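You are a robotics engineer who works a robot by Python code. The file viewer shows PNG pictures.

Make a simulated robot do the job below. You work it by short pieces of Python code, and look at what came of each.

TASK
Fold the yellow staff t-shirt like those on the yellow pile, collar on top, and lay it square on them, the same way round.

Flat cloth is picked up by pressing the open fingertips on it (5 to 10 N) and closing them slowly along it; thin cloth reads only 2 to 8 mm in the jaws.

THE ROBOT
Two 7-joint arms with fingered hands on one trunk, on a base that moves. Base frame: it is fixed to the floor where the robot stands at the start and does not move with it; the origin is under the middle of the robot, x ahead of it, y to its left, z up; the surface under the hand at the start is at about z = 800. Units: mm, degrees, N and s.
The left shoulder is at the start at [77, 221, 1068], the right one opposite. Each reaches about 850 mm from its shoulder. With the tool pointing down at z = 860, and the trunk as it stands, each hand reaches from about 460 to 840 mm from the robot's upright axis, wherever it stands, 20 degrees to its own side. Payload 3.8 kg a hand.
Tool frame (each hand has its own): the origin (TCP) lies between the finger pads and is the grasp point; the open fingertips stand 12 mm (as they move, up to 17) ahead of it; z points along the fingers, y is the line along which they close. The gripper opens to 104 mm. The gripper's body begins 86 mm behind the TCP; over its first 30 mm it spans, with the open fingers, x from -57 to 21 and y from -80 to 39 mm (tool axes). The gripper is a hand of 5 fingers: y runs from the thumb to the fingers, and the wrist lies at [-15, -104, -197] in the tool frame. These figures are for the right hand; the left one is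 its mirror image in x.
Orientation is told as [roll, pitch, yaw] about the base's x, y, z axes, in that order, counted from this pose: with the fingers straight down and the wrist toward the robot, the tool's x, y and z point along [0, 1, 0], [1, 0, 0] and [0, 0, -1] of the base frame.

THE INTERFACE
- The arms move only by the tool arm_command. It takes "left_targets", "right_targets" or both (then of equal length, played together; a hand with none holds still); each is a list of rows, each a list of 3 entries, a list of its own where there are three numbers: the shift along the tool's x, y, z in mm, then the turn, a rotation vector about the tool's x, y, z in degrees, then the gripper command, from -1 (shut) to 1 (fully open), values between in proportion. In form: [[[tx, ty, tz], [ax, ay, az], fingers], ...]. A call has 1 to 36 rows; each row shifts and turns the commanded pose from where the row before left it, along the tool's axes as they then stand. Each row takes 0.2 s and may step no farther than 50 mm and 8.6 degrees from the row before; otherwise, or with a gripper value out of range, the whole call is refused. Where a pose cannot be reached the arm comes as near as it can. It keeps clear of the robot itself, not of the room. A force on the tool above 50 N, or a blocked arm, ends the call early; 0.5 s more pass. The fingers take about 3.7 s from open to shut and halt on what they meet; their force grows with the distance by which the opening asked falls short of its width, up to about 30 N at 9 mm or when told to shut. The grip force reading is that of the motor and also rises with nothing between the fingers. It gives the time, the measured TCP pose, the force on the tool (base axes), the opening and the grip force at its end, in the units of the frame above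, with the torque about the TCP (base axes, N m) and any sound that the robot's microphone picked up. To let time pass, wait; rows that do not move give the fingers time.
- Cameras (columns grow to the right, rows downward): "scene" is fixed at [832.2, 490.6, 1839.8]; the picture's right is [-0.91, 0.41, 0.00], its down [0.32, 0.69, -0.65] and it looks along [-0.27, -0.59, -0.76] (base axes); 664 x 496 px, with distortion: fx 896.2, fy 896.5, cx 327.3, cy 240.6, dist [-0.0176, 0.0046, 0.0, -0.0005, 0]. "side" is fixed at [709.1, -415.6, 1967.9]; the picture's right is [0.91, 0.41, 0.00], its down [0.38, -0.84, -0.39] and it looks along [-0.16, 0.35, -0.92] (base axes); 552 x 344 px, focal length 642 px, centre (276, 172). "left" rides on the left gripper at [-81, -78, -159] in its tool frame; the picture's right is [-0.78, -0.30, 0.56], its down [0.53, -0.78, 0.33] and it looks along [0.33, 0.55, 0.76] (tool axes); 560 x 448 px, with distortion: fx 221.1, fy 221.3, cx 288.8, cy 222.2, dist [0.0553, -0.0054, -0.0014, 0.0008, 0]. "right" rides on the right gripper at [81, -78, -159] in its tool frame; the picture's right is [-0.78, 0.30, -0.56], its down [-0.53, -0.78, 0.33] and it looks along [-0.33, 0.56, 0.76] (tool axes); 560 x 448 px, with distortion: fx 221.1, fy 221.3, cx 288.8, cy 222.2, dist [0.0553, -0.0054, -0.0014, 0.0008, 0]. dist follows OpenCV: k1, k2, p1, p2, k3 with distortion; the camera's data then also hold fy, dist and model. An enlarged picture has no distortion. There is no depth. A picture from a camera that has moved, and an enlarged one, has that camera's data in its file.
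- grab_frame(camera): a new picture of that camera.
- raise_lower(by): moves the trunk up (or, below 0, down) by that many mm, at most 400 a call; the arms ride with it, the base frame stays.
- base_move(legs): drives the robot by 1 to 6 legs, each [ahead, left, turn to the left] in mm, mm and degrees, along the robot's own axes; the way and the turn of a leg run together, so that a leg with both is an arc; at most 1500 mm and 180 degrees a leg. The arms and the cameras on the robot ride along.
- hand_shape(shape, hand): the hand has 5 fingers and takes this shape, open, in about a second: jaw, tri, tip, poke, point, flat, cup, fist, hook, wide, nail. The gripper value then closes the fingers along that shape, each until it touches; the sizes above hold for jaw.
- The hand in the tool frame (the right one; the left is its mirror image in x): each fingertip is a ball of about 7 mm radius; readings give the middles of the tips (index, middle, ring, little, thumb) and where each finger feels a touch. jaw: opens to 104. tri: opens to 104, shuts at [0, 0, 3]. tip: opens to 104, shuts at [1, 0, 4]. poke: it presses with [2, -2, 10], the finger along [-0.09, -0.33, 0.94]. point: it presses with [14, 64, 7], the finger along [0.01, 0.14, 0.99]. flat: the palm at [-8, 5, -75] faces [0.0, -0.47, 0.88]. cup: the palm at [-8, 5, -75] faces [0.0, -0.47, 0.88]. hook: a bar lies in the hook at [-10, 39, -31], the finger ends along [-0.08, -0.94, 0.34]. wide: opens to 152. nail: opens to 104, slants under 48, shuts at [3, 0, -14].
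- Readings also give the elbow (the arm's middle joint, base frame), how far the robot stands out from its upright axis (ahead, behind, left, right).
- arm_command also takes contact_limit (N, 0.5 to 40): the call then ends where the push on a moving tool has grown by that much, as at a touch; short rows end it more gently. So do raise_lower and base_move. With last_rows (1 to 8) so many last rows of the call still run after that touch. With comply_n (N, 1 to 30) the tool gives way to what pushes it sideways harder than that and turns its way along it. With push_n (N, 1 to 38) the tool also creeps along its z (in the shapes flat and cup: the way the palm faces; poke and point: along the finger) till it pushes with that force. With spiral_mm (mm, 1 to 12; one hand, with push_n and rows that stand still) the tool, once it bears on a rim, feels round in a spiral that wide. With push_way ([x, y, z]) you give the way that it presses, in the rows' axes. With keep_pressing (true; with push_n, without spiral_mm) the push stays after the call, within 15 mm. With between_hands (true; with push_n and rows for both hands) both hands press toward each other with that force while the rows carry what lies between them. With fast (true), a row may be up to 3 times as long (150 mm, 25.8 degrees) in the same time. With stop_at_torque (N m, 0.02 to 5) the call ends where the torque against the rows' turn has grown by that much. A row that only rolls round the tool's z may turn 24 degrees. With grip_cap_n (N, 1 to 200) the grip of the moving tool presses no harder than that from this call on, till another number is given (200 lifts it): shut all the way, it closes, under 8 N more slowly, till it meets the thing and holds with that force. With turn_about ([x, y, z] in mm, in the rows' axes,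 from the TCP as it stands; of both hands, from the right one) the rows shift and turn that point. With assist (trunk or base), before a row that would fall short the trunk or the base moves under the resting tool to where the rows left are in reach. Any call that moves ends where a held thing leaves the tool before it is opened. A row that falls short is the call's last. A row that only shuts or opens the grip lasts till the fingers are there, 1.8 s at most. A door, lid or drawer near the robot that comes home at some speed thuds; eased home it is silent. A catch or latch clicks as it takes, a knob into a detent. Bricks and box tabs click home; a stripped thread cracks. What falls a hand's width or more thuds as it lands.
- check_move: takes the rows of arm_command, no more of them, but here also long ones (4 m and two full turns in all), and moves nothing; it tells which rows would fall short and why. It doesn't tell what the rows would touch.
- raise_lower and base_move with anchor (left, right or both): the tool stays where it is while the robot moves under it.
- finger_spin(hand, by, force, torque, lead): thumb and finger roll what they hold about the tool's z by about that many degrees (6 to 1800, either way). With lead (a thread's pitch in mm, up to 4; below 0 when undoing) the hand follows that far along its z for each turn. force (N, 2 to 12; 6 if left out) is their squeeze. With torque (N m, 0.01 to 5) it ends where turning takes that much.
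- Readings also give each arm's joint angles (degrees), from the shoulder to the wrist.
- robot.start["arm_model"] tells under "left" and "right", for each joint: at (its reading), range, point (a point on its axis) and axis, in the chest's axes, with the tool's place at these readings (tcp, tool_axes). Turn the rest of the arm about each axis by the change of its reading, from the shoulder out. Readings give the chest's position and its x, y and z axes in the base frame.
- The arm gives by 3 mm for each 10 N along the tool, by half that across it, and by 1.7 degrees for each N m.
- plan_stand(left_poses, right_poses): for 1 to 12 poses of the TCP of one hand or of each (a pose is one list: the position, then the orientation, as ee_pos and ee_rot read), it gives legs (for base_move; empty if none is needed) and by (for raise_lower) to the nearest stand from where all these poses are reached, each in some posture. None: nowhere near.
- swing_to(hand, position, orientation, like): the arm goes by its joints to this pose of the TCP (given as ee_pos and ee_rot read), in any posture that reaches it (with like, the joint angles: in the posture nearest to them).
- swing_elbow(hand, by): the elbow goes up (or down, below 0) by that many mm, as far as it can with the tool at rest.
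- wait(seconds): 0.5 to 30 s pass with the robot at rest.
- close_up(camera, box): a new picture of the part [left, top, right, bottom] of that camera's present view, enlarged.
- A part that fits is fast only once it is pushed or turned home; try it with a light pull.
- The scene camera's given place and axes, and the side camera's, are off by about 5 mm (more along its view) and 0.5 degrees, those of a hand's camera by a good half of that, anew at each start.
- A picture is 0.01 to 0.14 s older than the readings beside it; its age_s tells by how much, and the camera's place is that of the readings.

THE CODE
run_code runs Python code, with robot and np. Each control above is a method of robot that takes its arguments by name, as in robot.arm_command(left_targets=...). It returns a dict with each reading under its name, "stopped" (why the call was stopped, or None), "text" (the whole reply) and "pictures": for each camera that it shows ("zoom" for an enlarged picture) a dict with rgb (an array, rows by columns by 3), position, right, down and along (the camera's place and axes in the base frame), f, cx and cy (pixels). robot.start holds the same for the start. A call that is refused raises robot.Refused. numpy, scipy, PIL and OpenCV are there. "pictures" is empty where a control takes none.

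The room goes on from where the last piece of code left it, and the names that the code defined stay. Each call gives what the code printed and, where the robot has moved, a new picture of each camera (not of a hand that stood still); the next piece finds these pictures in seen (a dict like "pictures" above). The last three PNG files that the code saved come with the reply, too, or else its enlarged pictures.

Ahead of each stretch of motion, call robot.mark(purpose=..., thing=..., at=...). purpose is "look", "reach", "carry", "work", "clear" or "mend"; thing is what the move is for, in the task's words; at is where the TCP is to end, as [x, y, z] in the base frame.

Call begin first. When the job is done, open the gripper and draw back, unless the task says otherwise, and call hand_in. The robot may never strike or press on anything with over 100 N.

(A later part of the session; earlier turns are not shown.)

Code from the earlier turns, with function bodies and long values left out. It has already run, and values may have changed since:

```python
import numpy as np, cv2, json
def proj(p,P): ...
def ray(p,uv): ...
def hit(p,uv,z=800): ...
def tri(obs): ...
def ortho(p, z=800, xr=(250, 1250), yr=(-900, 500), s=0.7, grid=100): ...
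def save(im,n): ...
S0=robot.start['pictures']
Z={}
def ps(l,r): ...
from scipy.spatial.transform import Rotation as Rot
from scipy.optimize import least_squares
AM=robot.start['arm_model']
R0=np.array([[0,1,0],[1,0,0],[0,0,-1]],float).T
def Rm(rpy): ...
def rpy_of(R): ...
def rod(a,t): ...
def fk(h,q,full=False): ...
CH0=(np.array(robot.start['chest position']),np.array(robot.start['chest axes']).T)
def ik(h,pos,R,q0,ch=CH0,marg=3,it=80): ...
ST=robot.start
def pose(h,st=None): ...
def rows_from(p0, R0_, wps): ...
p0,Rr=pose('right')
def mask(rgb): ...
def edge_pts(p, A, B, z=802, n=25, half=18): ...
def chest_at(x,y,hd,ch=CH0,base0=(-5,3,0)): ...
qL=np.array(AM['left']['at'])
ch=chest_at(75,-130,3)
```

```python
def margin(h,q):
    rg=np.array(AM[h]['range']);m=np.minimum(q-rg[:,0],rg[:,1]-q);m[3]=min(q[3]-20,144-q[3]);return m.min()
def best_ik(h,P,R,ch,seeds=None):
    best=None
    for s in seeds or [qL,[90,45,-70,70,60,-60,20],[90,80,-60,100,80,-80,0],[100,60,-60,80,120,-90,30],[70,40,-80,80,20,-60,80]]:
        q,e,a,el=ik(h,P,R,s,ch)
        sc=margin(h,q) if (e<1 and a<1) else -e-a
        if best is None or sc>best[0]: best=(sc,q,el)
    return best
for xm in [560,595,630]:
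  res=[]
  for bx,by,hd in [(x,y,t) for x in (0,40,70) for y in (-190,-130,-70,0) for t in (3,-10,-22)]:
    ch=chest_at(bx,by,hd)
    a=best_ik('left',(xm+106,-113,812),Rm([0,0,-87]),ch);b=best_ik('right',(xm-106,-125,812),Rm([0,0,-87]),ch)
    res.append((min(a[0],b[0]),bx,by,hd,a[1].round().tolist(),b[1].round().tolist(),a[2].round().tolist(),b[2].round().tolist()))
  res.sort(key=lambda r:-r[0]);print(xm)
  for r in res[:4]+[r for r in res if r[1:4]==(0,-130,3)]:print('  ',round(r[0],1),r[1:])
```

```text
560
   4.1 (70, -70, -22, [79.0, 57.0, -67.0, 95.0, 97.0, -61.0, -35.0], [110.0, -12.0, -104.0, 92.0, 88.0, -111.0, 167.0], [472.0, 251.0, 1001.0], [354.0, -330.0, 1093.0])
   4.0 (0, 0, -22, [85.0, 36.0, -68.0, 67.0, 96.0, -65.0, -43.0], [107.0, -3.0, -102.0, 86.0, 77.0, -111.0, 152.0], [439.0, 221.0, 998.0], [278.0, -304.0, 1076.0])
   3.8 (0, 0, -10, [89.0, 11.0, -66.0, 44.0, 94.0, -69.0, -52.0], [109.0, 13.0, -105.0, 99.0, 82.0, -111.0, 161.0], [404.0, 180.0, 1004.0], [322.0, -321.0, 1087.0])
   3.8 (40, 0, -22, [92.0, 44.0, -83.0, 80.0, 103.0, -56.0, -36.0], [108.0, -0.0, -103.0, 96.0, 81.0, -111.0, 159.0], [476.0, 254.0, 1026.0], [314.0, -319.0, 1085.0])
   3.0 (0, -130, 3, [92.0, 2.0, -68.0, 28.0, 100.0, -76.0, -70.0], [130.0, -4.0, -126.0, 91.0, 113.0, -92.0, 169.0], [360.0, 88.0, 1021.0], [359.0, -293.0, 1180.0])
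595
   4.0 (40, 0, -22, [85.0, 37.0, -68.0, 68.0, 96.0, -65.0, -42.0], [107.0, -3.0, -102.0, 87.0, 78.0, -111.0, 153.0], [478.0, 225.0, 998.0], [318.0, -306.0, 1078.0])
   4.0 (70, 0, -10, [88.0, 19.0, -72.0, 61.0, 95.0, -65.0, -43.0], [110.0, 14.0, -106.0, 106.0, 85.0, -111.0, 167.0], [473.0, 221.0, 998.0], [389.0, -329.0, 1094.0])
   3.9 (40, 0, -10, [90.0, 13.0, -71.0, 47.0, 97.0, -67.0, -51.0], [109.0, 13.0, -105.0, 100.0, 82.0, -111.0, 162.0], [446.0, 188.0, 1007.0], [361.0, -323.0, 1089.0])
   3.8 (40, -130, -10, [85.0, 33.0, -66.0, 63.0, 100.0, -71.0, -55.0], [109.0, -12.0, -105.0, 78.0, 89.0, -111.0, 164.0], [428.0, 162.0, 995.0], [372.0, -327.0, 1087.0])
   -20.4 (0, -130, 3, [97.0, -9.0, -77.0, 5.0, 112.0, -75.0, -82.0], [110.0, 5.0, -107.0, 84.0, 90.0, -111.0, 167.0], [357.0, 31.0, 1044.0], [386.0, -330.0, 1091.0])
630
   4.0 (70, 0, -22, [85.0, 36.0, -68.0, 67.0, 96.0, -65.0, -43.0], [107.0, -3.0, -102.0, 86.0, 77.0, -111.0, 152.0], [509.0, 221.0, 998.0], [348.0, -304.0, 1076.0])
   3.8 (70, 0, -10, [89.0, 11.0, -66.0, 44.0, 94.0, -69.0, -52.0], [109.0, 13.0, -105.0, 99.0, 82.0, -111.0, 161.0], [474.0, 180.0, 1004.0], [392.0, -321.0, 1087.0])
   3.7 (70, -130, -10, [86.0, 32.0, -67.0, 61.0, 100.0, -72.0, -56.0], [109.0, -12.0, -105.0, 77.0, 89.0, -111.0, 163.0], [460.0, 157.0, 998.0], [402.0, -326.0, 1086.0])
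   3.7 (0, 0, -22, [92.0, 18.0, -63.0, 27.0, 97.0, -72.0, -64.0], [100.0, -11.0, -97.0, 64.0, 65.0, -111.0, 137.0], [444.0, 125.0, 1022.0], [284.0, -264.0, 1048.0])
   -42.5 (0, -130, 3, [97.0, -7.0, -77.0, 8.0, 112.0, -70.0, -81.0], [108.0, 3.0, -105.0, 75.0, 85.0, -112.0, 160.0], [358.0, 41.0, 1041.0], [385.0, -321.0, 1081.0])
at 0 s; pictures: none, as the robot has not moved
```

```python
def ik2(h,P,R,ch,q0=None):
    # IK that also keeps the joints off their limits
    rg=np.array(AM[h]['range'],float);rg[3,0]=12;mid=rg.mean(1);hw=(rg[:,1]-rg[:,0])/2
    pc=ch[1].T@(np.array(P,float)-ch[0]);Rc=ch[1].T@R
    def f(q):
        p,T=fk(h,q);return np.r_[(p-pc),200*Rot.from_matrix(Rc@T.T).as_rotvec(),3*((q-mid)/hw)**4]
    q0=np.clip(np.array(q0 if q0 is not None else [90,50,-70,80,70,-65,30],float),rg[:,0]+1,rg[:,1]-1)
    s=least_squares(f,q0,bounds=(rg[:,0],rg[:,1]),max_nfev=60);q=s.x
    e=np.linalg.norm(f(q)[:6]);el=ch[1]@fk(h,q,True)[2][3]+ch[0]
    return q,e,el,np.minimum(q-rg[:,0],rg[:,1]-q).min()
for yaw in [-87,-70,-57]:
  for bx,by,hd in [(60,-130,3),(50,-80,-12),(40,-40,-22)]:
    ch=chest_at(bx,by,hd);xm=590
    a=ik2('left',(xm+106,-113,812),Rm([0,0,-87]),ch);b=ik2('right',(xm-106,-125,812),Rm([0,0,yaw]),ch,[100,20,-90,100,80,-100,120])
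    print(yaw,(bx,by,hd),'L',a[0].round(),round(a[1],1),round(a[3]),'R',b[0].round(),round(b[1],1),round(b[3]),b[2].round())
for x in [1000,1030,1060,1090]:
    print(x,ps([[x-50,-600,880,0,-40,13]],[[x,-800,880,0,-40,13]]).replace('\n',' '))
```

```text
-87 (60, -130, 3) L [ 88.  12. -69.  50.  98. -73. -59.] 0.0 35 R [ 135.   -6. -128.   97.  118.  -88.  172.] 0.1 0 [ 406. -282. 1202.]
-87 (50, -80, -12) L [ 83.  32. -64.  68.  95. -70. -48.] 0.0 45 R [ 124.  -10. -117.   89.  103.  -97.  164.] 0.1 8 [ 363. -299. 1155.]
-87 (40, -40, -22) L [ 79.  43. -61.  75.  94. -68. -43.] 0.0 47 R [ 119.  -14. -113.   83.   94. -100.  156.] 0.1 9 [ 319. -291. 1130.]
-70 (60, -130, 3) L [ 88.  12. -69.  50.  98. -73. -59.] 0.0 35 R [ 130.    0. -121.  104.  102.  -92.  166.] 0.1 6 [ 421. -311. 1183.]
-70 (50, -80, -12) L [ 83.  32. -64.  68.  95. -70. -48.] 0.0 45 R [ 124.   -6. -115.   97.   92.  -95.  155.] 0.1 17 [ 364. -319. 1155.]
-70 (40, -40, -22) L [ 79.  43. -61.  75.  94. -68. -43.] 0.0 47 R [ 119.   -9. -111.   92.   84.  -97.  146.] 0.1 14 [ 316. -313. 1133.]
-57 (60, -130, 3) L [ 88.  12. -69.  50.  98. -73. -59.] 0.0 35 R [ 128.    4. -119.  110.   92.  -92.  159.] 0.1 13 [ 426. -330. 1175.]
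-57 (50, -80, -12) L [ 83.  32. -64.  68.  95. -70. -48.] 0.0 45 R [ 123.   -2. -114.  103.   83.  -94.  147.] 0.0 21 [ 364. -338. 1152.]
-57 (40, -40, -22) L [ 79.  43. -61.  75.  94. -68. -43.] 0.0 47 R [ 118.   -5. -110.   98.   76.  -94.  138.] 0.0 18 [ 313. -334. 1131.]
1000 legs: [[150.0, -675.0, 0.0]] by: 0.0
1030 legs: None by: None
1060 legs: None by: None
1090 legs: None by: None
at 0 s; pictures: scene, side
```

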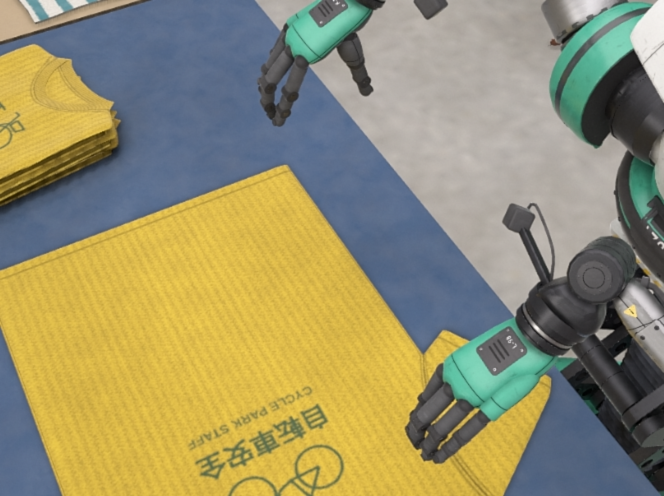

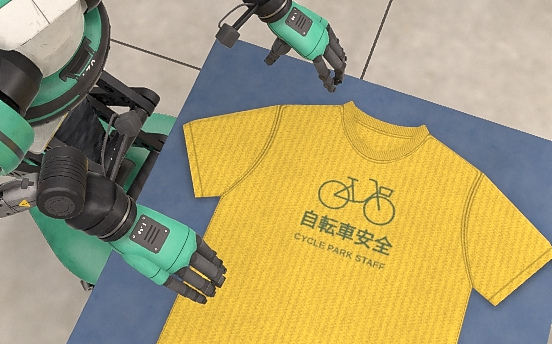

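```python
TH=3.3
ew=np.array([np.cos(np.radians(TH)),np.sin(np.radians(TH)),0]);el=np.array([-ew[1],ew[0],0]) # el points to the collar
C0=np.array([685.,-100.,0])
def SP(w,l,z,C=None): return (C0 if C is None else C)+w*ew+l*el+np.array([0,0,z])
def show(o,keys=('ee_pos','ee_rot','ft_force','width','grasp_force','joint angles')):
    global ST
    ST=o
    print('t',o.get('clock'),'stopped',o['stopped'],'base',o.get('robot x, y, heading'),'chest',o.get('chest position'))
    for h in ('left','right'): print(' ',h,{k:o.get(h+'_'+k) for k in keys})
GL=SP(-139,279,0);GR=SP(-139,-339,0);print(GL,GR)
robot.mark(purpose='reach',thing='yellow staff t-shirt, near side at shoulder and hem',at=[float(GR[0]),float(GR[1]),810])
o=robot.base_move(legs=[[10,-135,3.3]]);show(o)
bx,by,hd=o['robot x, y, heading']
ch=(np.array(o['chest position']),np.array(o['chest axes']).T)
q,e,elb,m=ik2('right',GR+[0,0,895],Rm([0,0,TH]),ch);print(q.round(),e,elb.round(),m)
o=robot.swing_to(hand='right',position=[float(GR[0]),float(GR[1]),895],orientation=[0,0,TH],like=q.tolist());show(o)
```

```text
[530.17012397 170.53596709   0.        ] [ 565.74469263 -446.43927558    0.        ]
t 2.0 stopped None base [14.0, -130.7, 3.5] chest [52.5, -130.9, 1076.8]
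  left {'ee_pos': [512.0, 22.5, 1022.7], 'ee_rot': [-0.2, -0.3, 3.6], 'ft_force': [0.0, 0.2, 0.0], 'width': 103.7, 'grasp_force': 0.1, 'joint angles': [106.1, 48.7, -65.3, 119.2, 69.1, -98.2, 64.4]}
  right {'ee_pos': [522.2, -369.5, 1121.1], 'ee_rot': [0.0, 0.3, 2.9], 'ft_force': [0.0, -0.1, 0.1], 'width': 103.7, 'grasp_force': 0.1, 'joint angles': [6.3, 123.2, 37.0, 110.0, 108.5, -71.7, 39.4]}
[ 80.  84. -61. 116.  69. -65.  36.] 0.004010936871607822 [ 180. -633. 1058.] 27.555006181076493
t 5.1 stopped None base [14.0, -130.6, 3.5] chest [52.5, -131.4, 1076.9]
  left {'ee_pos': [512.0, 22.0, 1022.9], 'ee_rot': [-0.2, -0.3, 3.6], 'ft_force': [0.0, 0.1, -0.2], 'width': 103.7, 'grasp_force': 0.0, 'joint angles': [106.0, 48.7, -65.2, 119.2, 69.1, -98.3, 64.3]}
  right {'ee_pos': [565.7, -446.5, 894.8], 'ee_rot': [0.0, 0.3, 3.5], 'ft_force': [0.0, -0.3, 0.0], 'width': 103.7, 'grasp_force': 0.1, 'joint angles': [75.9, 83.2, -56.5, 116.3, 69.5, -65.7, 35.2]}
at 5 s; pictures: scene, right, left, side
```

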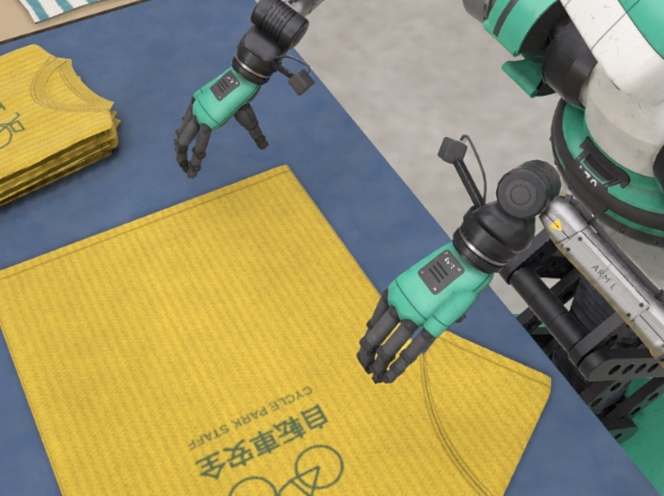

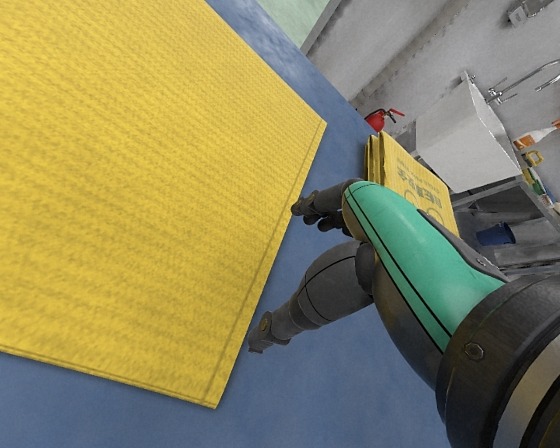

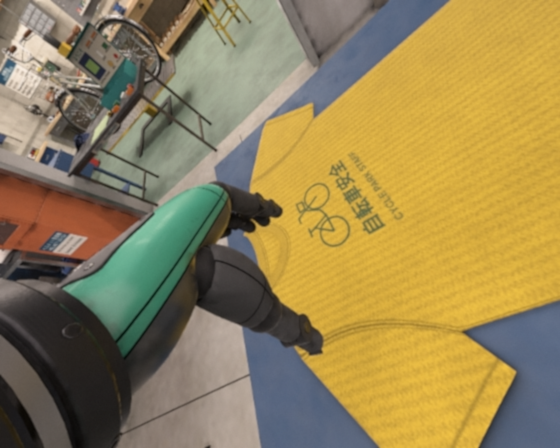

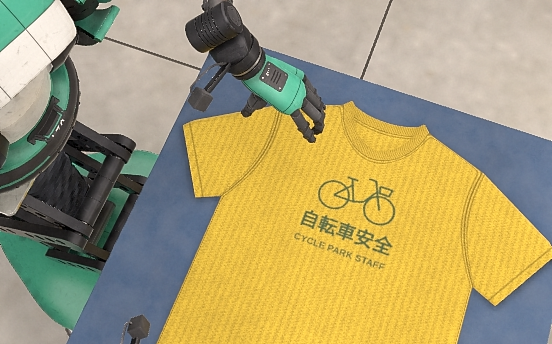

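```python
S1=dict(seen)
Z['pf']=robot.close_up(camera='right',box=[345,115,485,245])['pictures']['zoom']
save(Z['pf']['rgb'],'z_pf.png')
save(ortho(Z['pf'],z=850,xr=(700,1200),yr=(-950,-480),s=1.6,grid=50),'o_pf.png')
for k in ['right','left']:
    for nm,A,B in [('near',(436,-100),(458,-460)),('far',(932,-60),(951,-430)),('hem',(480,-483),(930,-457))]:
        e=edge_pts(S1[k],A,B)
        if len(e)>3:
            if nm=='hem': c=np.polyfit(e[:,0],e[:,1],1);print(k,nm,len(e),'y at x=560,830',np.polyval(c,[560,830]).round(1),np.degrees(np.arctan(c[0])).round(1))
            else: c=np.polyfit(e[:,1],e[:,0],1);print(k,nm,len(e),'x at y=-100,-450',np.polyval(c,[-100,-450]).round(1),np.degrees(np.arctan(-c[0])).round(1))
print('hem corner',tri([(S0['scene'],(287,165)),(S1['right'],(215,408))]),tri([(S0['right'],(279,355)),(S1['right'],(215,408))]))
save(ortho(S1['left'],z=802,xr=(250,1100),yr=(-350,330),s=1.0,grid=50),'o_left.png')
```

```text
right near 9 x at y=-100,-450 [431.9 451.3] 3.2
right far 17 x at y=-100,-450 [925.5 944.2] 3.1
right hem 25 y at x=560,830 [-475.3 -459.5] 3.4
left near 4 x at y=-100,-450 [432.7 452.3] 3.2
left far 20 x at y=-100,-450 [945.5 964.8] 3.1
hem corner (array([ 456.64042612, -483.3561302 ,  798.82709392]), [array([2.4, 0.2]), array([ 3.8, -4.3])]) (array([ 453.53983125, -477.97373524,  809.05997399]), [array([-0.3, -0.5]), array([0.4, 1.4])])
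at 5 s; pictures: z_pf.png, o_pf.png, o_left.png
```

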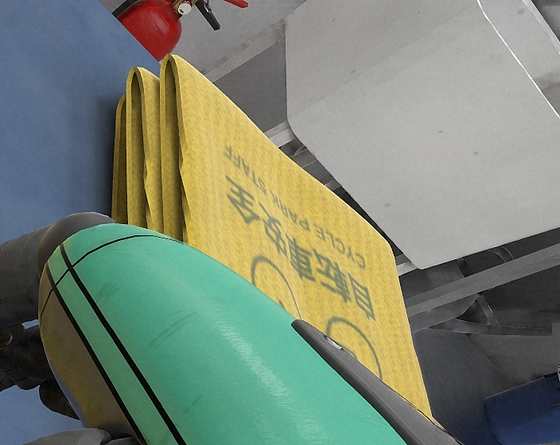

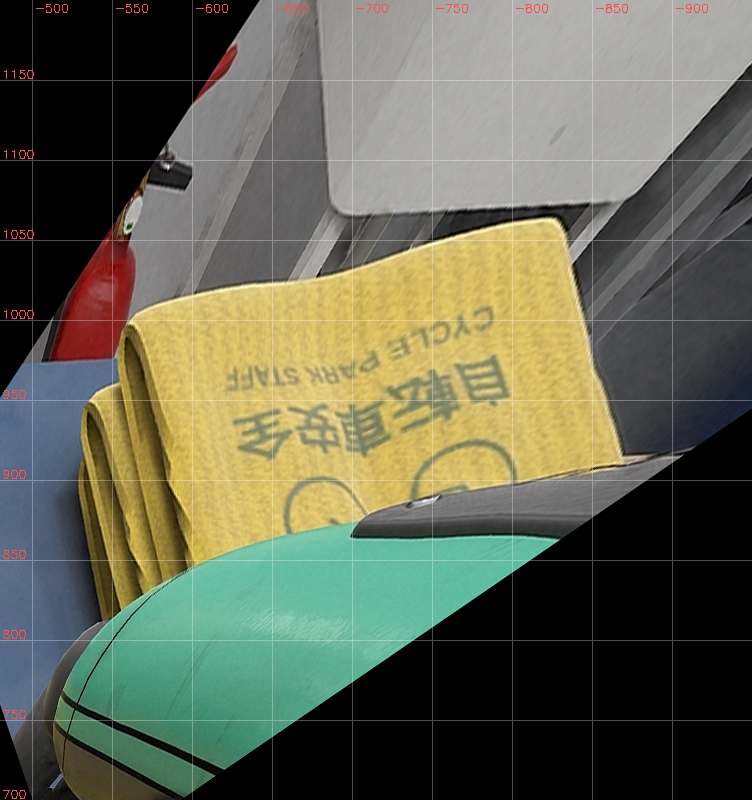

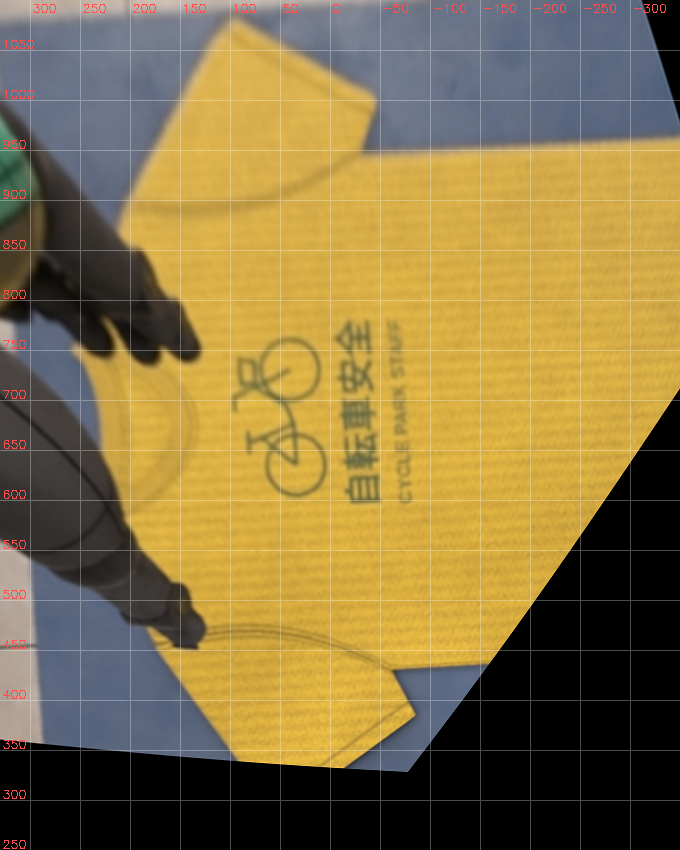

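```python
from scipy.spatial.transform import Slerp
from scipy.interpolate import PchipInterpolator
def G(w): return max(-1,min(1,2*w/104-1))
def path(h,wps,ts,n,g0,ease=True,st=None):
    # wps: [(pos,rpy,grip)], ts: their times in (0,1]; smooth rows from the present pose
    p0,Rs=pose(h,st)
    T=np.r_[0,ts];P=np.array([p0]+[np.array(w[0],float) for w in wps]);g=np.array([g0]+[w[2] for w in wps],float)
    Rl=[Rs]+[w[1] if np.shape(w[1])==(3,3) else Rm(w[1]) for w in wps]
    sl=Slerp(T,Rot.from_matrix(np.array(Rl)));fp=PchipInterpolator(T,P)
    u=np.arange(1,n+1)/n
    if ease: u=0.55*u+0.45*(1-np.cos(np.pi*u))/2
    u=np.clip(u,0,1)
    return rows_from(p0,Rs,[(fp(x),sl(x).as_matrix(),np.interp(x,T,g)) for x in u])
def mx(rows): return round(max(np.linalg.norm(r[0]) for r in rows),1),round(max(np.linalg.norm(r[1]) for r in rows),1)
def hold(n,g): return [[[0,0,0],[0,0,0],g] for _ in range(n)]
C0=np.array([682.,-100.,0])
GL=SP(-139,279,0);GR=SP(-139,-336,0);print(GL,GR)
g=G(78)
L=path('left',[(GL+[-3,-25,920],[0,0,TH],g),(GL+[0,0,828],[0,0,TH],g)],[.62,1],11,1)
R=path('right',[(GR+[0,0,828],[0,0,TH],g)],[1],11,1)
print(mx(L),mx(R))
robot.mark(purpose='reach',thing='yellow staff t-shirt, near side at shoulder and hem',at=[float(GL[0]),float(GL[1]),815])
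o=robot.arm_command(left_targets=L,right_targets=R);show(o,('ee_pos','ee_rot','ft_force','width','fingertips','joint angles'))
```

```text
[527.17012397 170.53596709   0.        ] [ 562.57200055 -443.44425013    0.        ]
(np.float64(28.3), np.float64(0.1)) (np.float64(7.6), np.float64(0.0))
t 7.7 stopped None base [14.0, -130.6, 3.5] chest [52.0, -131.1, 1077.7]
  left {'ee_pos': [526.9, 171.2, 827.8], 'ee_rot': [-0.1, 0.0, 3.3], 'ft_force': [-0.1, 0.2, 0.0], 'width': 77.0, 'fingertips': [[-6.2, 45.8, 3.8], [11.0, 46.1, 4.4], [27.4, 47.2, -1.1], [41.6, 47.3, -13.0], [0.0, -47.7, 3.0]], 'joint angles': [81.5, 76.1, -73.9, 121.1, 54.7, -62.7, 51.7]}
  right {'ee_pos': [563.1, -443.5, 828.1], 'ee_rot': [-0.2, -0.2, 3.0], 'ft_force': [0.0, 0.1, 0.2], 'width': 72.9, 'fingertips': [[6.4, 41.7, 3.3], [-11.5, 42.6, 4.1], [-27.1, 46.5, 0.3], [-42.6, 47.6, -14.1], [-0.1, -38.4, 3.3]], 'joint angles': [68.8, 83.4, -60.9, 117.0, 60.7, -56.8, 40.8]}
at 8 s; pictures: scene, right, left, side
```

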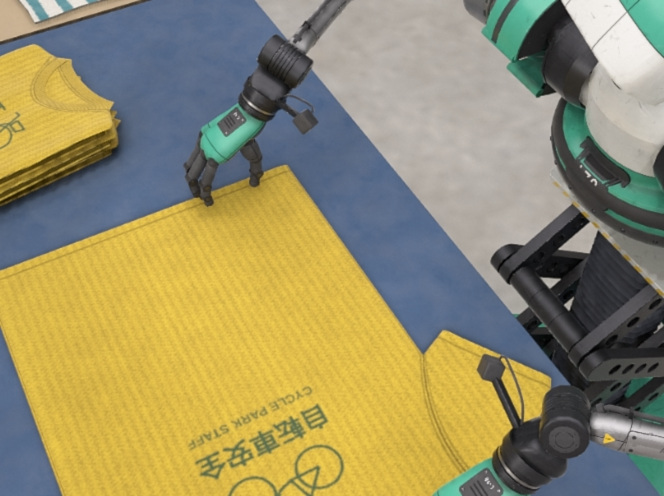

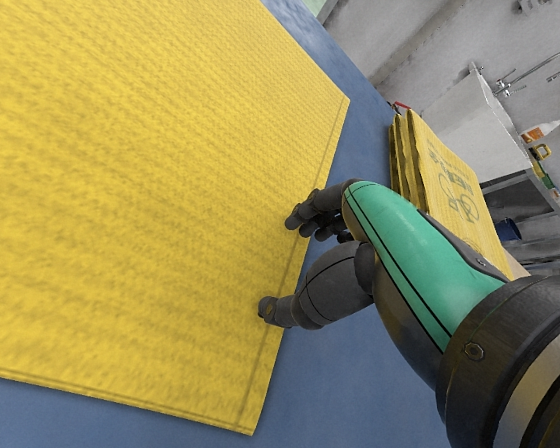

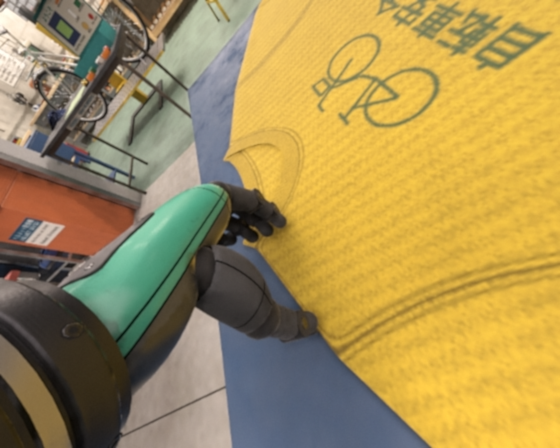

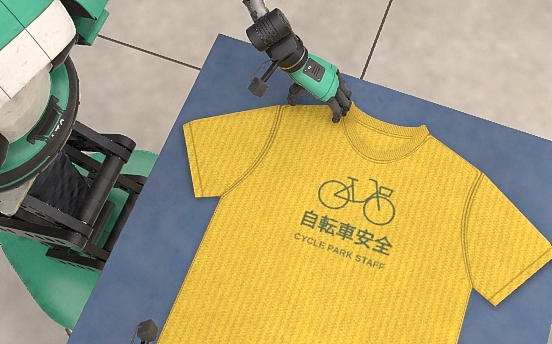

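```python
S2=dict(seen)
def tips(h,st=None):
    st=st or ST;p,R=pose(h,st);return p+np.array(st[h+'_fingertips'])@R.T
def dots(im,pts,xr,yr,s,col=(255,0,0)):
    for P in pts: cv2.circle(im,(int((yr[1]-P[1])*s),int((xr[1]-P[0])*s)),int(7*s),col,1)
    return im
xr=(400,700);a=dots(ortho(S2['left'],802,xr,(50,280),2,50),tips('left'),xr,(50,280),2)
b=dots(ortho(S2['right'],802,xr,(-550,-320),2,50),tips('right'),xr,(-550,-320),2)
save(np.hstack([a,b]),'o_t.png')
Z['pf2']=robot.close_up(camera='right',box=[375,95,535,295])['pictures']['zoom'];save(Z['pf2']['rgb'],'z_pf2.png')
for h,Gp in (('left',GL),('right',GR)):
    p0,Rs=pose(h)
    w=[(Gp+ew*d+[0,0,z],Rm([0,pt,TH]),-1) for d,z,pt in [(0,812,0),(120,940,-10),(250,1040,-25),(100,925,-25),(-40,822,-22)]]
    print(robot.check_move(**{h+'_targets':rows_from(p0,Rs,w)})['text'][:300])
```

```text
every row is in reach
left fingertips at the last pose, as now bent (base frame): [[532.0, 164.0, 836.0], [531.0, 181.0, 836.0], [529.0, 197.0, 840.0], [524.0, 212.0, 854.0], [445.0, 165.0, 802.0]]
every row is in reach
right fingertips at the last pose, as now bent (base frame): [[563.0, -437.0, 835.0], [564.0, -454.0, 835.0], [568.0, -470.0, 840.0], [564.0, -486.0, 853.0], [489.0, -448.0, 804.0]]
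at 8 s; pictures: scene, side, o_t.png, z_pf2.png
```

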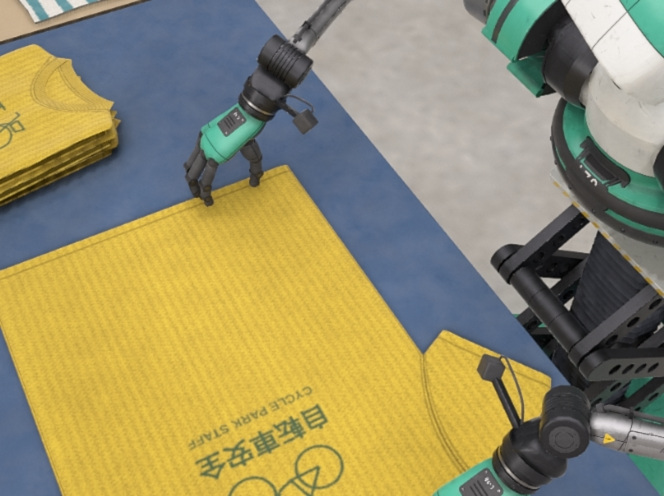

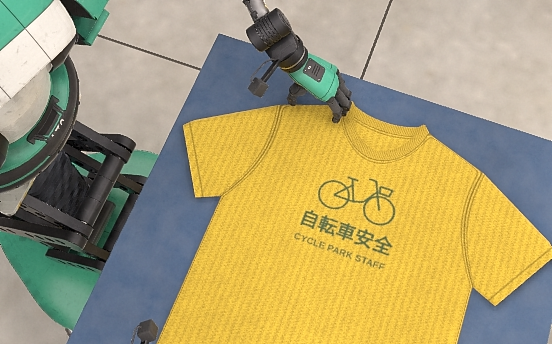

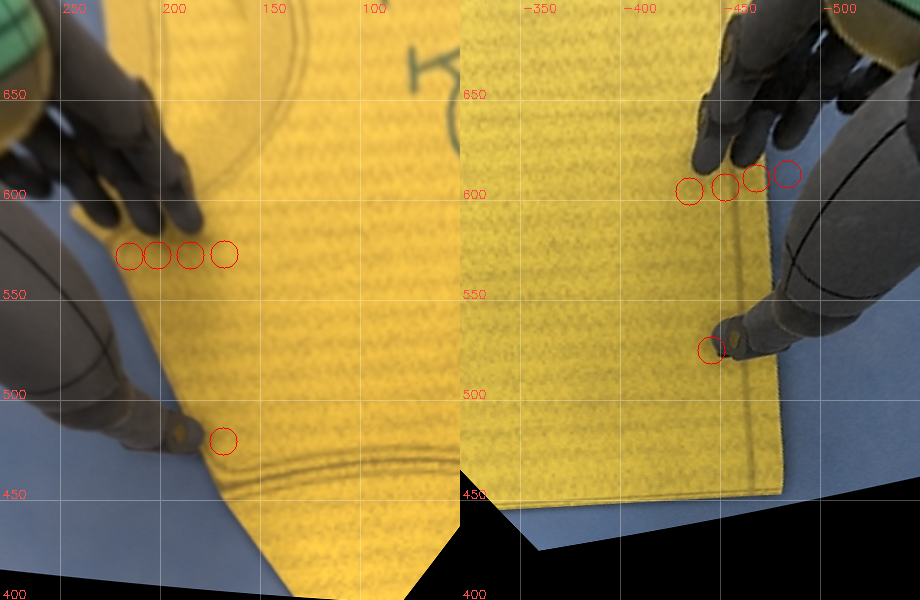

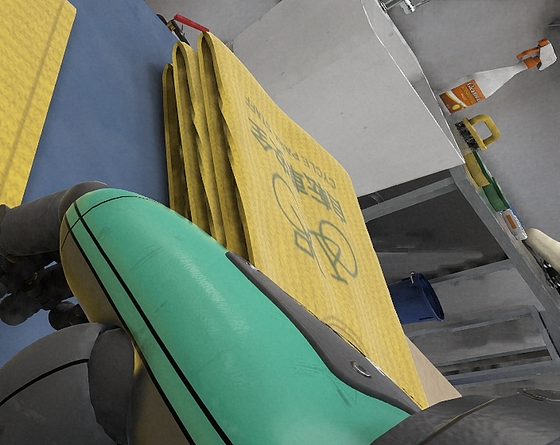

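```python
g=G(78)
robot.mark(purpose='work',thing='yellow staff t-shirt, pinch the near fold line',at=[528,162,812])
L=[[[-4.5,0,3],[0,0,0],g]]*2+hold(5,g);R=[[[0.5,-0.7,3],[0,0,0],g]]*2+hold(5,g)
o=robot.arm_command(left_targets=L,right_targets=R,push_n=7);show(o,('ee_pos','ee_rot','ft_force','width','fingertips'))
print(o['text'])
```

```text
t 9.7 stopped None base [14.0, -130.6, 3.5] chest [50.6, -131.1, 1077.7]
  left {'ee_pos': [527.7, 161.9, 817.8], 'ee_rot': [0.0, -0.9, 3.4], 'ft_force': [-0.7, 1.2, 7.6], 'width': 77.2, 'fingertips': [[-6.2, 45.8, 3.8], [11.0, 46.1, 4.4], [27.4, 47.2, -1.1], [41.6, 47.3, -13.0], [0.0, -47.7, 3.0]]}
  right {'ee_pos': [561.6, -442.4, 809.2], 'ee_rot': [-0.2, -0.3, 3.0], 'ft_force': [0.1, 0.4, 6.7], 'width': 76.9, 'fingertips': [[5.8, 46.3, 3.6], [-10.9, 45.2, 3.9], [-27.1, 46.5, 0.3], [-42.6, 47.6, -14.1], [-0.2, -46.9, 2.7]]}
clock: 9.7
left_ee_pos: [527.7, 161.9, 817.8]
left_ee_rot: [0.0, -0.9, 3.4]
left_ft_force: [-0.7, 1.2, 7.6]
left_mean force: [-0.81, 1.51, 7.04]
left_wrist_torque: [0.04, -0.32, 0.0]
left_width: 77.2
left_grasp_force: 0.1
left_shape: jaw
left_fingertips: [[-6.2, 45.8, 3.8], [11.0, 46.1, 4.4], [27.4, 47.2, -1.1], [41.6, 47.3, -13.0], [0.0, -47.7, 3.0]]
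left_joint angles: [80.1, 74.8, -74.5, 121.4, 51.2, -62.2, 54.4]
left_elbow: [160.0, 371.0, 1034.0]
right_ee_pos: [561.6, -442.4, 809.2]
right_ee_rot: [-0.2, -0.3, 3.0]
right_ft_force: [0.1, 0.4, 6.7]
right_mean force: [0.21, 0.27, 3.38]
right_wrist_torque: [-0.03, 0.08, 0.0]
right_width: 76.9
right_grasp_force: 0.0
right_shape: jaw
right_fingertips: [[5.8, 46.3, 3.6], [-10.9, 45.2, 3.9], [-27.1, 46.5, 0.3], [-42.6, 47.6, -14.1], [-0.2, -46.9, 2.7]]
right_joint angles: [66.7, 82.9, -62.0, 116.7, 57.9, -54.5, 42.3]
right_elbow: [178.0, -632.1, 1042.1]
left joints allow a turn about the tool's z of: [200.0, -130.0]
right joints allow a turn about the tool's z of: [140.0, -190.0]
trunk travel left (down, up): [-155.0, 302.0]
robot x, y, heading: [14.0, -130.6, 3.5]
stands out: [600.0, 330.0, 560.0, 580.0]
chest position: [50.6, -131.1, 1077.7]
chest axes: [[0.9708, 0.0569, -0.2332], [-0.0586, 0.9983, -0.0002], [0.2328, 0.0138, 0.9724]]
at 10 s; pictures: scene, right, left, side
```

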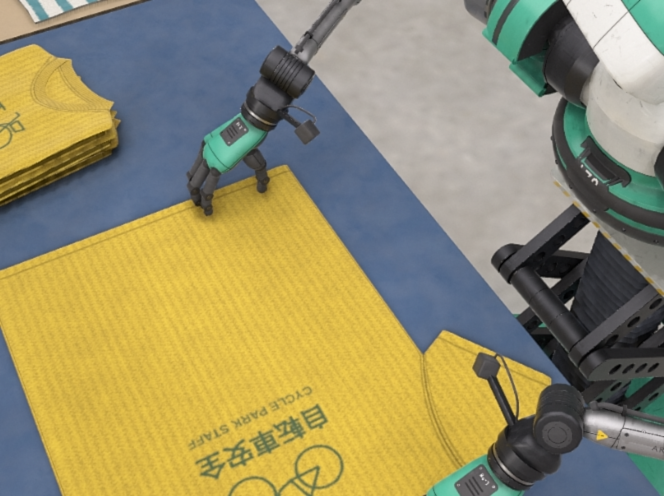

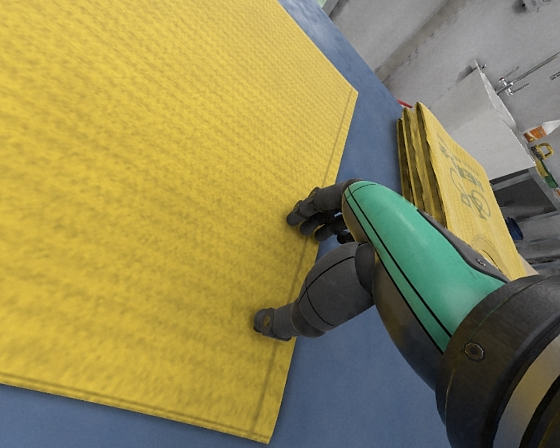

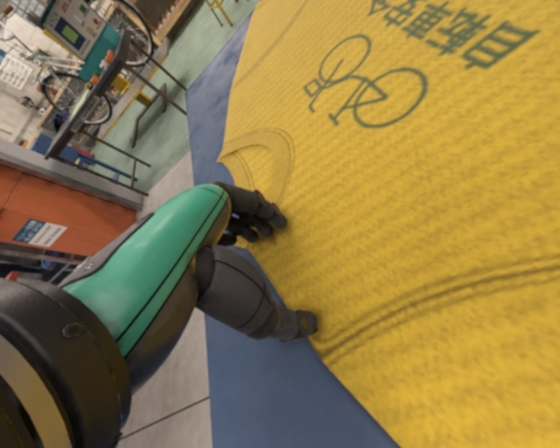

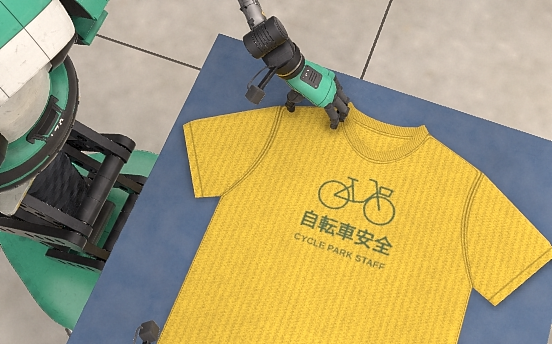

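```python
L=[[[0,0,0],[-1.6,0,0],g]]+hold(3,g);R=hold(4,g)
o=robot.arm_command(left_targets=L,right_targets=R,push_n=7);show(o,('ee_pos','ee_rot','ft_force','wrist_torque','width'))
```

```text
t 11.0 stopped None base [14.0, -130.6, 3.5] chest [50.6, -130.8, 1077.7]
  left {'ee_pos': [526.9, 162.0, 818.1], 'ee_rot': [0.2, -1.9, 3.4], 'ft_force': [0.9, 0.8, 5.1], 'wrist_torque': [-0.02, 0.02, 0.0], 'width': 77.2}
  right {'ee_pos': [561.0, -441.6, 810.5], 'ee_rot': [-0.2, -0.1, 3.0], 'ft_force': [-1.3, 0.2, 9.3], 'wrist_torque': [-0.03, 0.33, 0.0], 'width': 77.8}
at 11 s; pictures: scene, left, side
```

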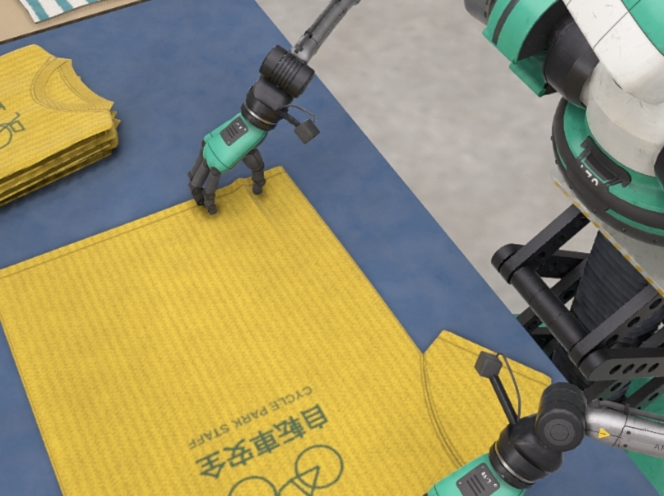

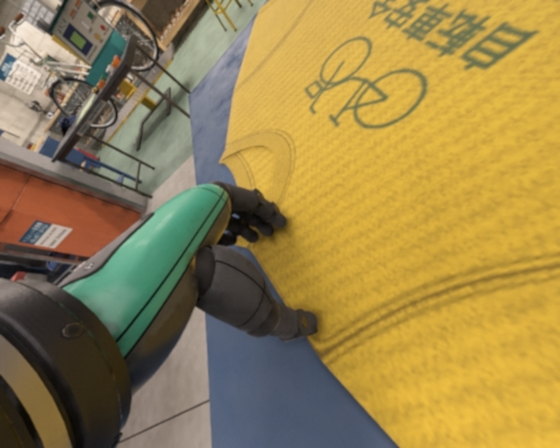

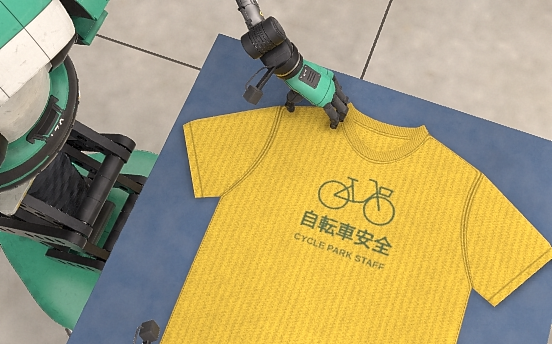

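```python
def closing(g0,n=15,dy=0,tail=3):
    return [[[0,dy/n,0],[0,0,0],float(x)] for x in np.linspace(g0,-1,n+1)[1:]]+hold(tail,-1)
o=robot.arm_command(left_targets=closing(g),right_targets=closing(g),push_n=7);show(o,('ee_pos','ee_rot','ft_force','width','grasp_force','fingertips'))
print([l for l in o['text'].split('\n') if 'touch' in l or 'feel' in l])
a=robot.close_up(camera='scene',box=[150,110,350,260])['pictures']['zoom'];b=robot.close_up(camera='side',box=[220,60,400,172])['pictures']['zoom']
```

```text
t 22.7 stopped None base [14.0, -130.7, 3.4] chest [50.6, -131.4, 1077.7]
  left {'ee_pos': [527.3, 160.5, 817.3], 'ee_rot': [0.1, -2.2, 3.2], 'ft_force': [0.4, -1.4, 7.4], 'width': 8.3, 'grasp_force': 30.1, 'fingertips': [[-0.9, 12.5, 2.6], [12.8, 11.3, 3.1], [28.0, 7.2, 0.9], [42.6, 9.5, -11.5], [-0.8, -4.7, 0.4]]}
  right {'ee_pos': [562.1, -443.0, 809.1], 'ee_rot': [0.0, -0.8, 3.1], 'ft_force': [0.3, -1.0, 7.8], 'width': 6.5, 'grasp_force': 30.4, 'fingertips': [[4.6, 12.2, 4.4], [-10.6, 10.9, 3.0], [-28.2, 6.3, 0.4], [-41.9, 7.2, -12.2], [1.7, -3.2, 0.7]]}
[]
at 23 s; pictures: scene, right, left, side, 060_zoom.png, 061_zoom.png
```

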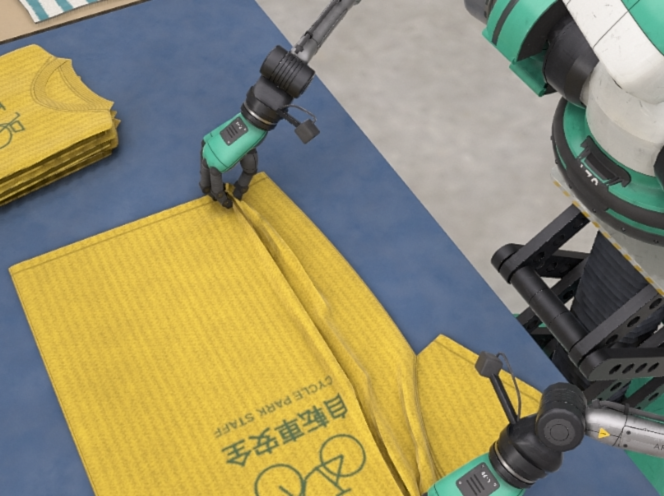

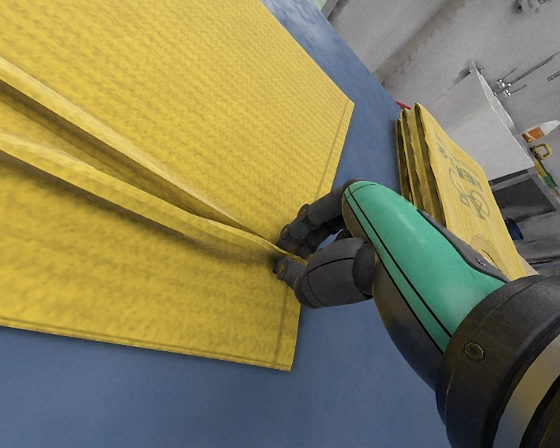

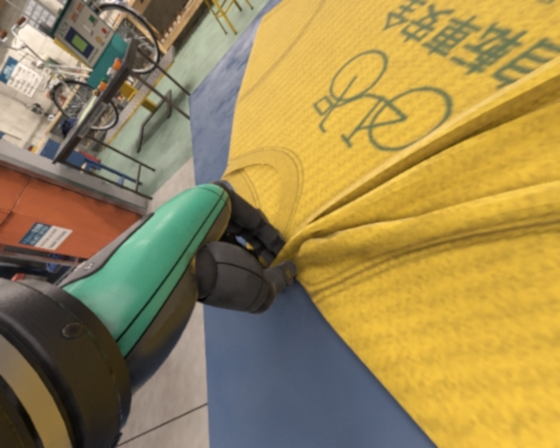

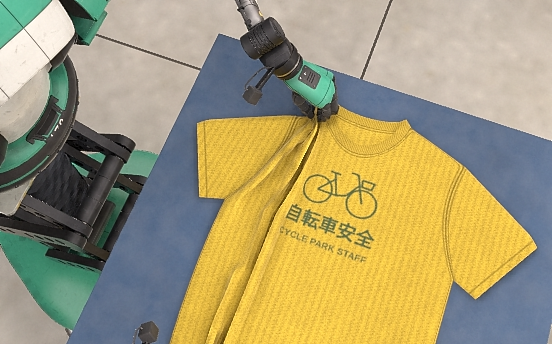

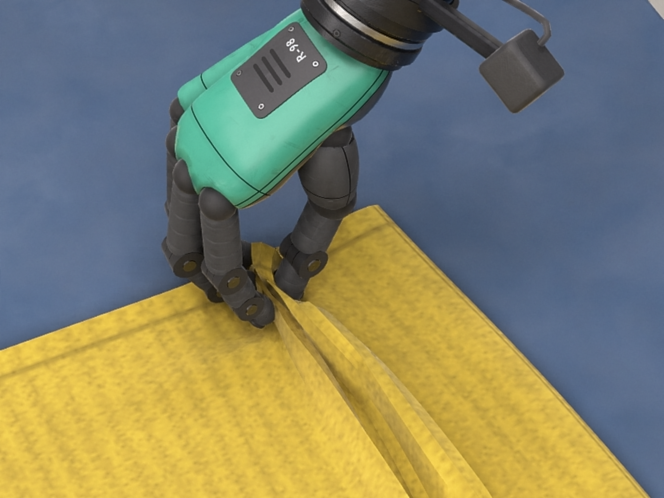

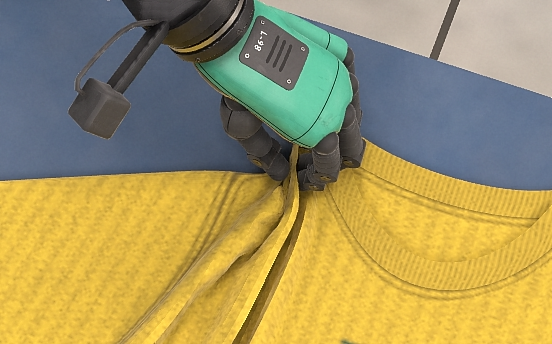

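```python
PL,_=pose('left');PR,_=pose('right');PL0,PR0=PL.copy(),PR.copy()
def both(spec,ts,n,g0,PL,PR,yaw=TH,ease=True):
    # spec: [(across, up, pitch, spread, grip)]
    L=path('left',[(PL+ew*d+el*s+[0,0,z],[0,pt,yaw],gg) for d,z,pt,s,gg in spec],ts,n,g0,ease)
    R=path('right',[(PR+ew*d-el*s+[0,0,z],[0,pt,yaw],gg) for d,z,pt,s,gg in spec],ts,n,g0,ease)
    return L,R
L,R=both([(15,40,-3,1,-1),(110,145,-10,2,-1),(195,220,-15,2,-1)],[.17,.62,1],18,-1,PL0,PR0);print(mx(L),mx(R))
robot.mark(purpose='work',thing='yellow staff t-shirt, fold the near side under',at=(PL0+ew*195+[0,0,220]).round().tolist())
o=robot.arm_command(left_targets=L,right_targets=R);show(o)
```

```text
(np.float64(23.4), np.float64(1.1)) (np.float64(23.4), np.float64(1.1))
t 27.5 stopped None base [14.0, -130.6, 3.5] chest [52.9, -131.1, 1076.0]
  left {'ee_pos': [724.1, 175.9, 1030.5], 'ee_rot': [0.0, -14.6, 3.4], 'ft_force': [-0.1, -0.6, -0.7], 'width': 6.5, 'grasp_force': 29.5, 'joint angles': [101.2, 45.9, -64.2, 78.5, 57.3, -68.0, 30.6]}
  right {'ee_pos': [758.2, -432.9, 1022.8], 'ee_rot': [-0.2, -14.3, 3.5], 'ft_force': [0.1, 1.2, 0.0], 'width': 1.6, 'grasp_force': 29.7, 'joint angles': [94.2, 49.6, -53.2, 74.4, 58.7, -67.4, 18.5]}
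at 28 s; pictures: scene, right, left, side
```

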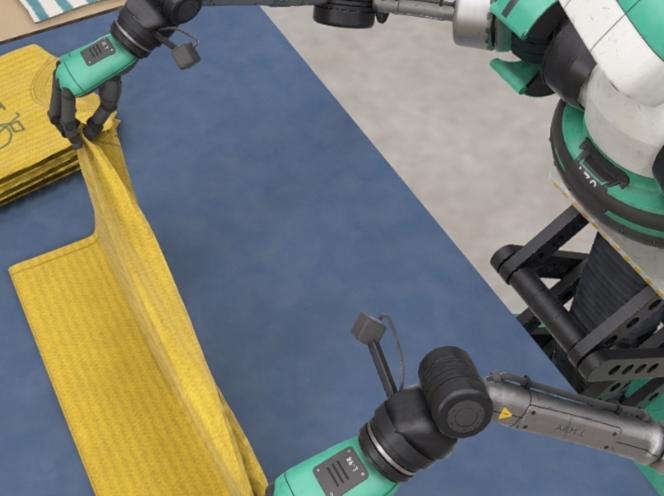

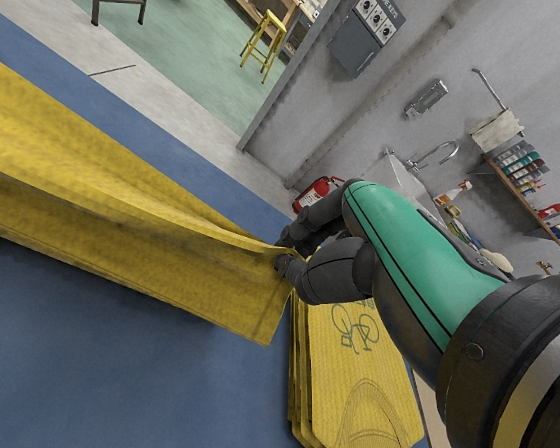

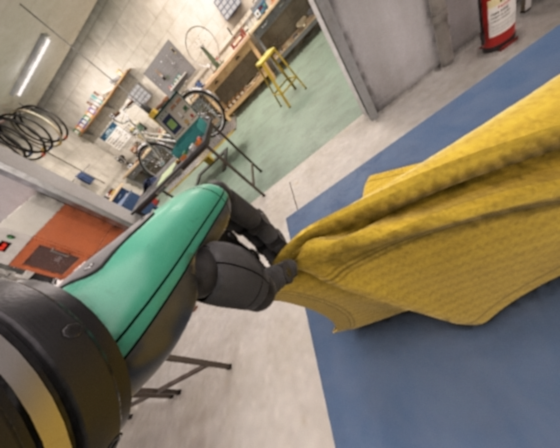

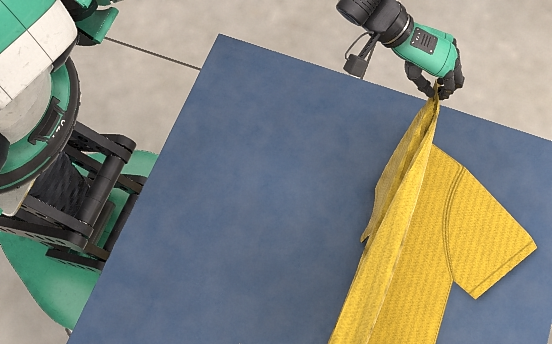

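```python
S3=dict(seen)
Z['s1']=robot.close_up(camera='left',box=[260,200,560,400])['pictures']['zoom']
Z['s2']=robot.close_up(camera='side',box=[310,70,510,270])['pictures']['zoom']
save(Z['s1']['rgb'],'z_s1.png');save(Z['s2']['rgb'],'z_s2.png')
save(ortho(S3['right'],z=848,xr=(620,1120),yr=(-950,-480),s=1.6,grid=50),'o_pf.png')
print(tri([(S3['left'],(334,332)),(S3['side'],(376,187))]))
print(tri([(S3['left'],(478,324)),(S3['side'],(362,241))]))
```

```text
(array([691.30560257, 107.85164534, 940.80582733]), [array([ 87.2, -28.6]), array([ 11.9, -43.5])])
(array([734.79157023,  56.61514086, 573.02753744]), [array([15.5,  9.3]), array([ 9.9, -2. ])])
at 29 s; pictures: z_s1.png, z_s2.png, o_pf.png
```

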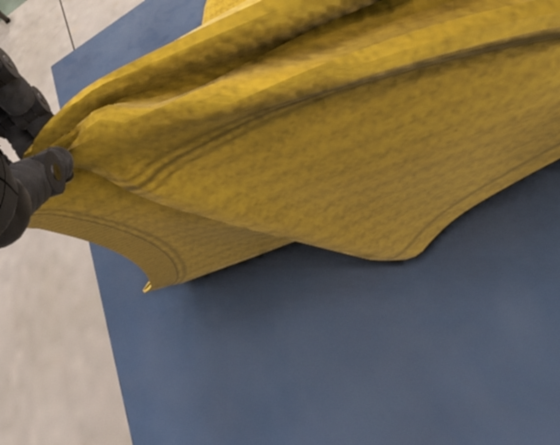

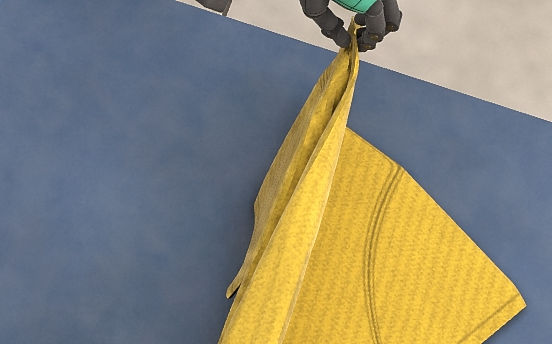

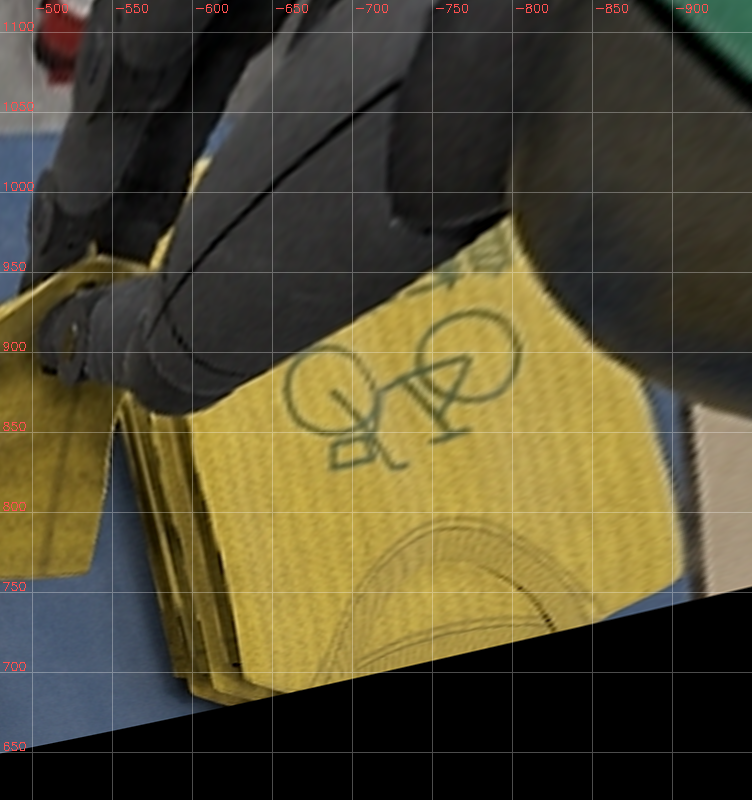

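```python
print(tri([(S3['left'],(478,324)),(S3['side'],(376,187))]))
L,R=both([(150,187,-17,2,-1),(50,97,-20,2,-1),(-20,32,-23,2,-1),(-50,10,-25,2,-1)],[.17,.58,.87,1],24,-1,PL0,PR0);print(mx(L),mx(R))
print(robot.check_move(left_targets=L,right_targets=R)['text'][:120])
robot.mark(purpose='work',thing='yellow staff t-shirt, fold the near side under',at=(PL0-ew*50+[0,0,10]).round().tolist())
o=robot.arm_command(left_targets=L,right_targets=R);show(o)
```

```text
(array([699.17067597,  77.20285116, 809.25936765]), [array([-1.5, -0.9]), array([-0.7,  0.1])])
(np.float64(17.4), np.float64(0.6)) (np.float64(17.4), np.float64(0.6))
every row is in reach
left fingertips at the last pose, as now bent (base frame): [[490.0, 159.0, 831.0], [487.0, 171.0,
t 33.9 stopped None base [14.0, -130.6, 3.5] chest [52.5, -131.2, 1076.9]
  left {'ee_pos': [476.3, 159.2, 828.2], 'ee_rot': [0.0, -24.5, 3.3], 'ft_force': [0.4, 0.0, -0.3], 'width': 6.5, 'grasp_force': 29.4, 'joint angles': [64.8, 92.9, -76.1, 143.2, 4.8, -50.3, 87.6]}
  right {'ee_pos': [512.6, -446.6, 818.5], 'ee_rot': [0.1, -25.0, 3.2], 'ft_force': [0.4, 0.5, 1.7], 'width': 1.6, 'grasp_force': 30.1, 'joint angles': [58.9, 104.0, -73.8, 136.7, -1.9, -33.5, 95.5]}
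at 34 s; pictures: scene, right, left, side
```

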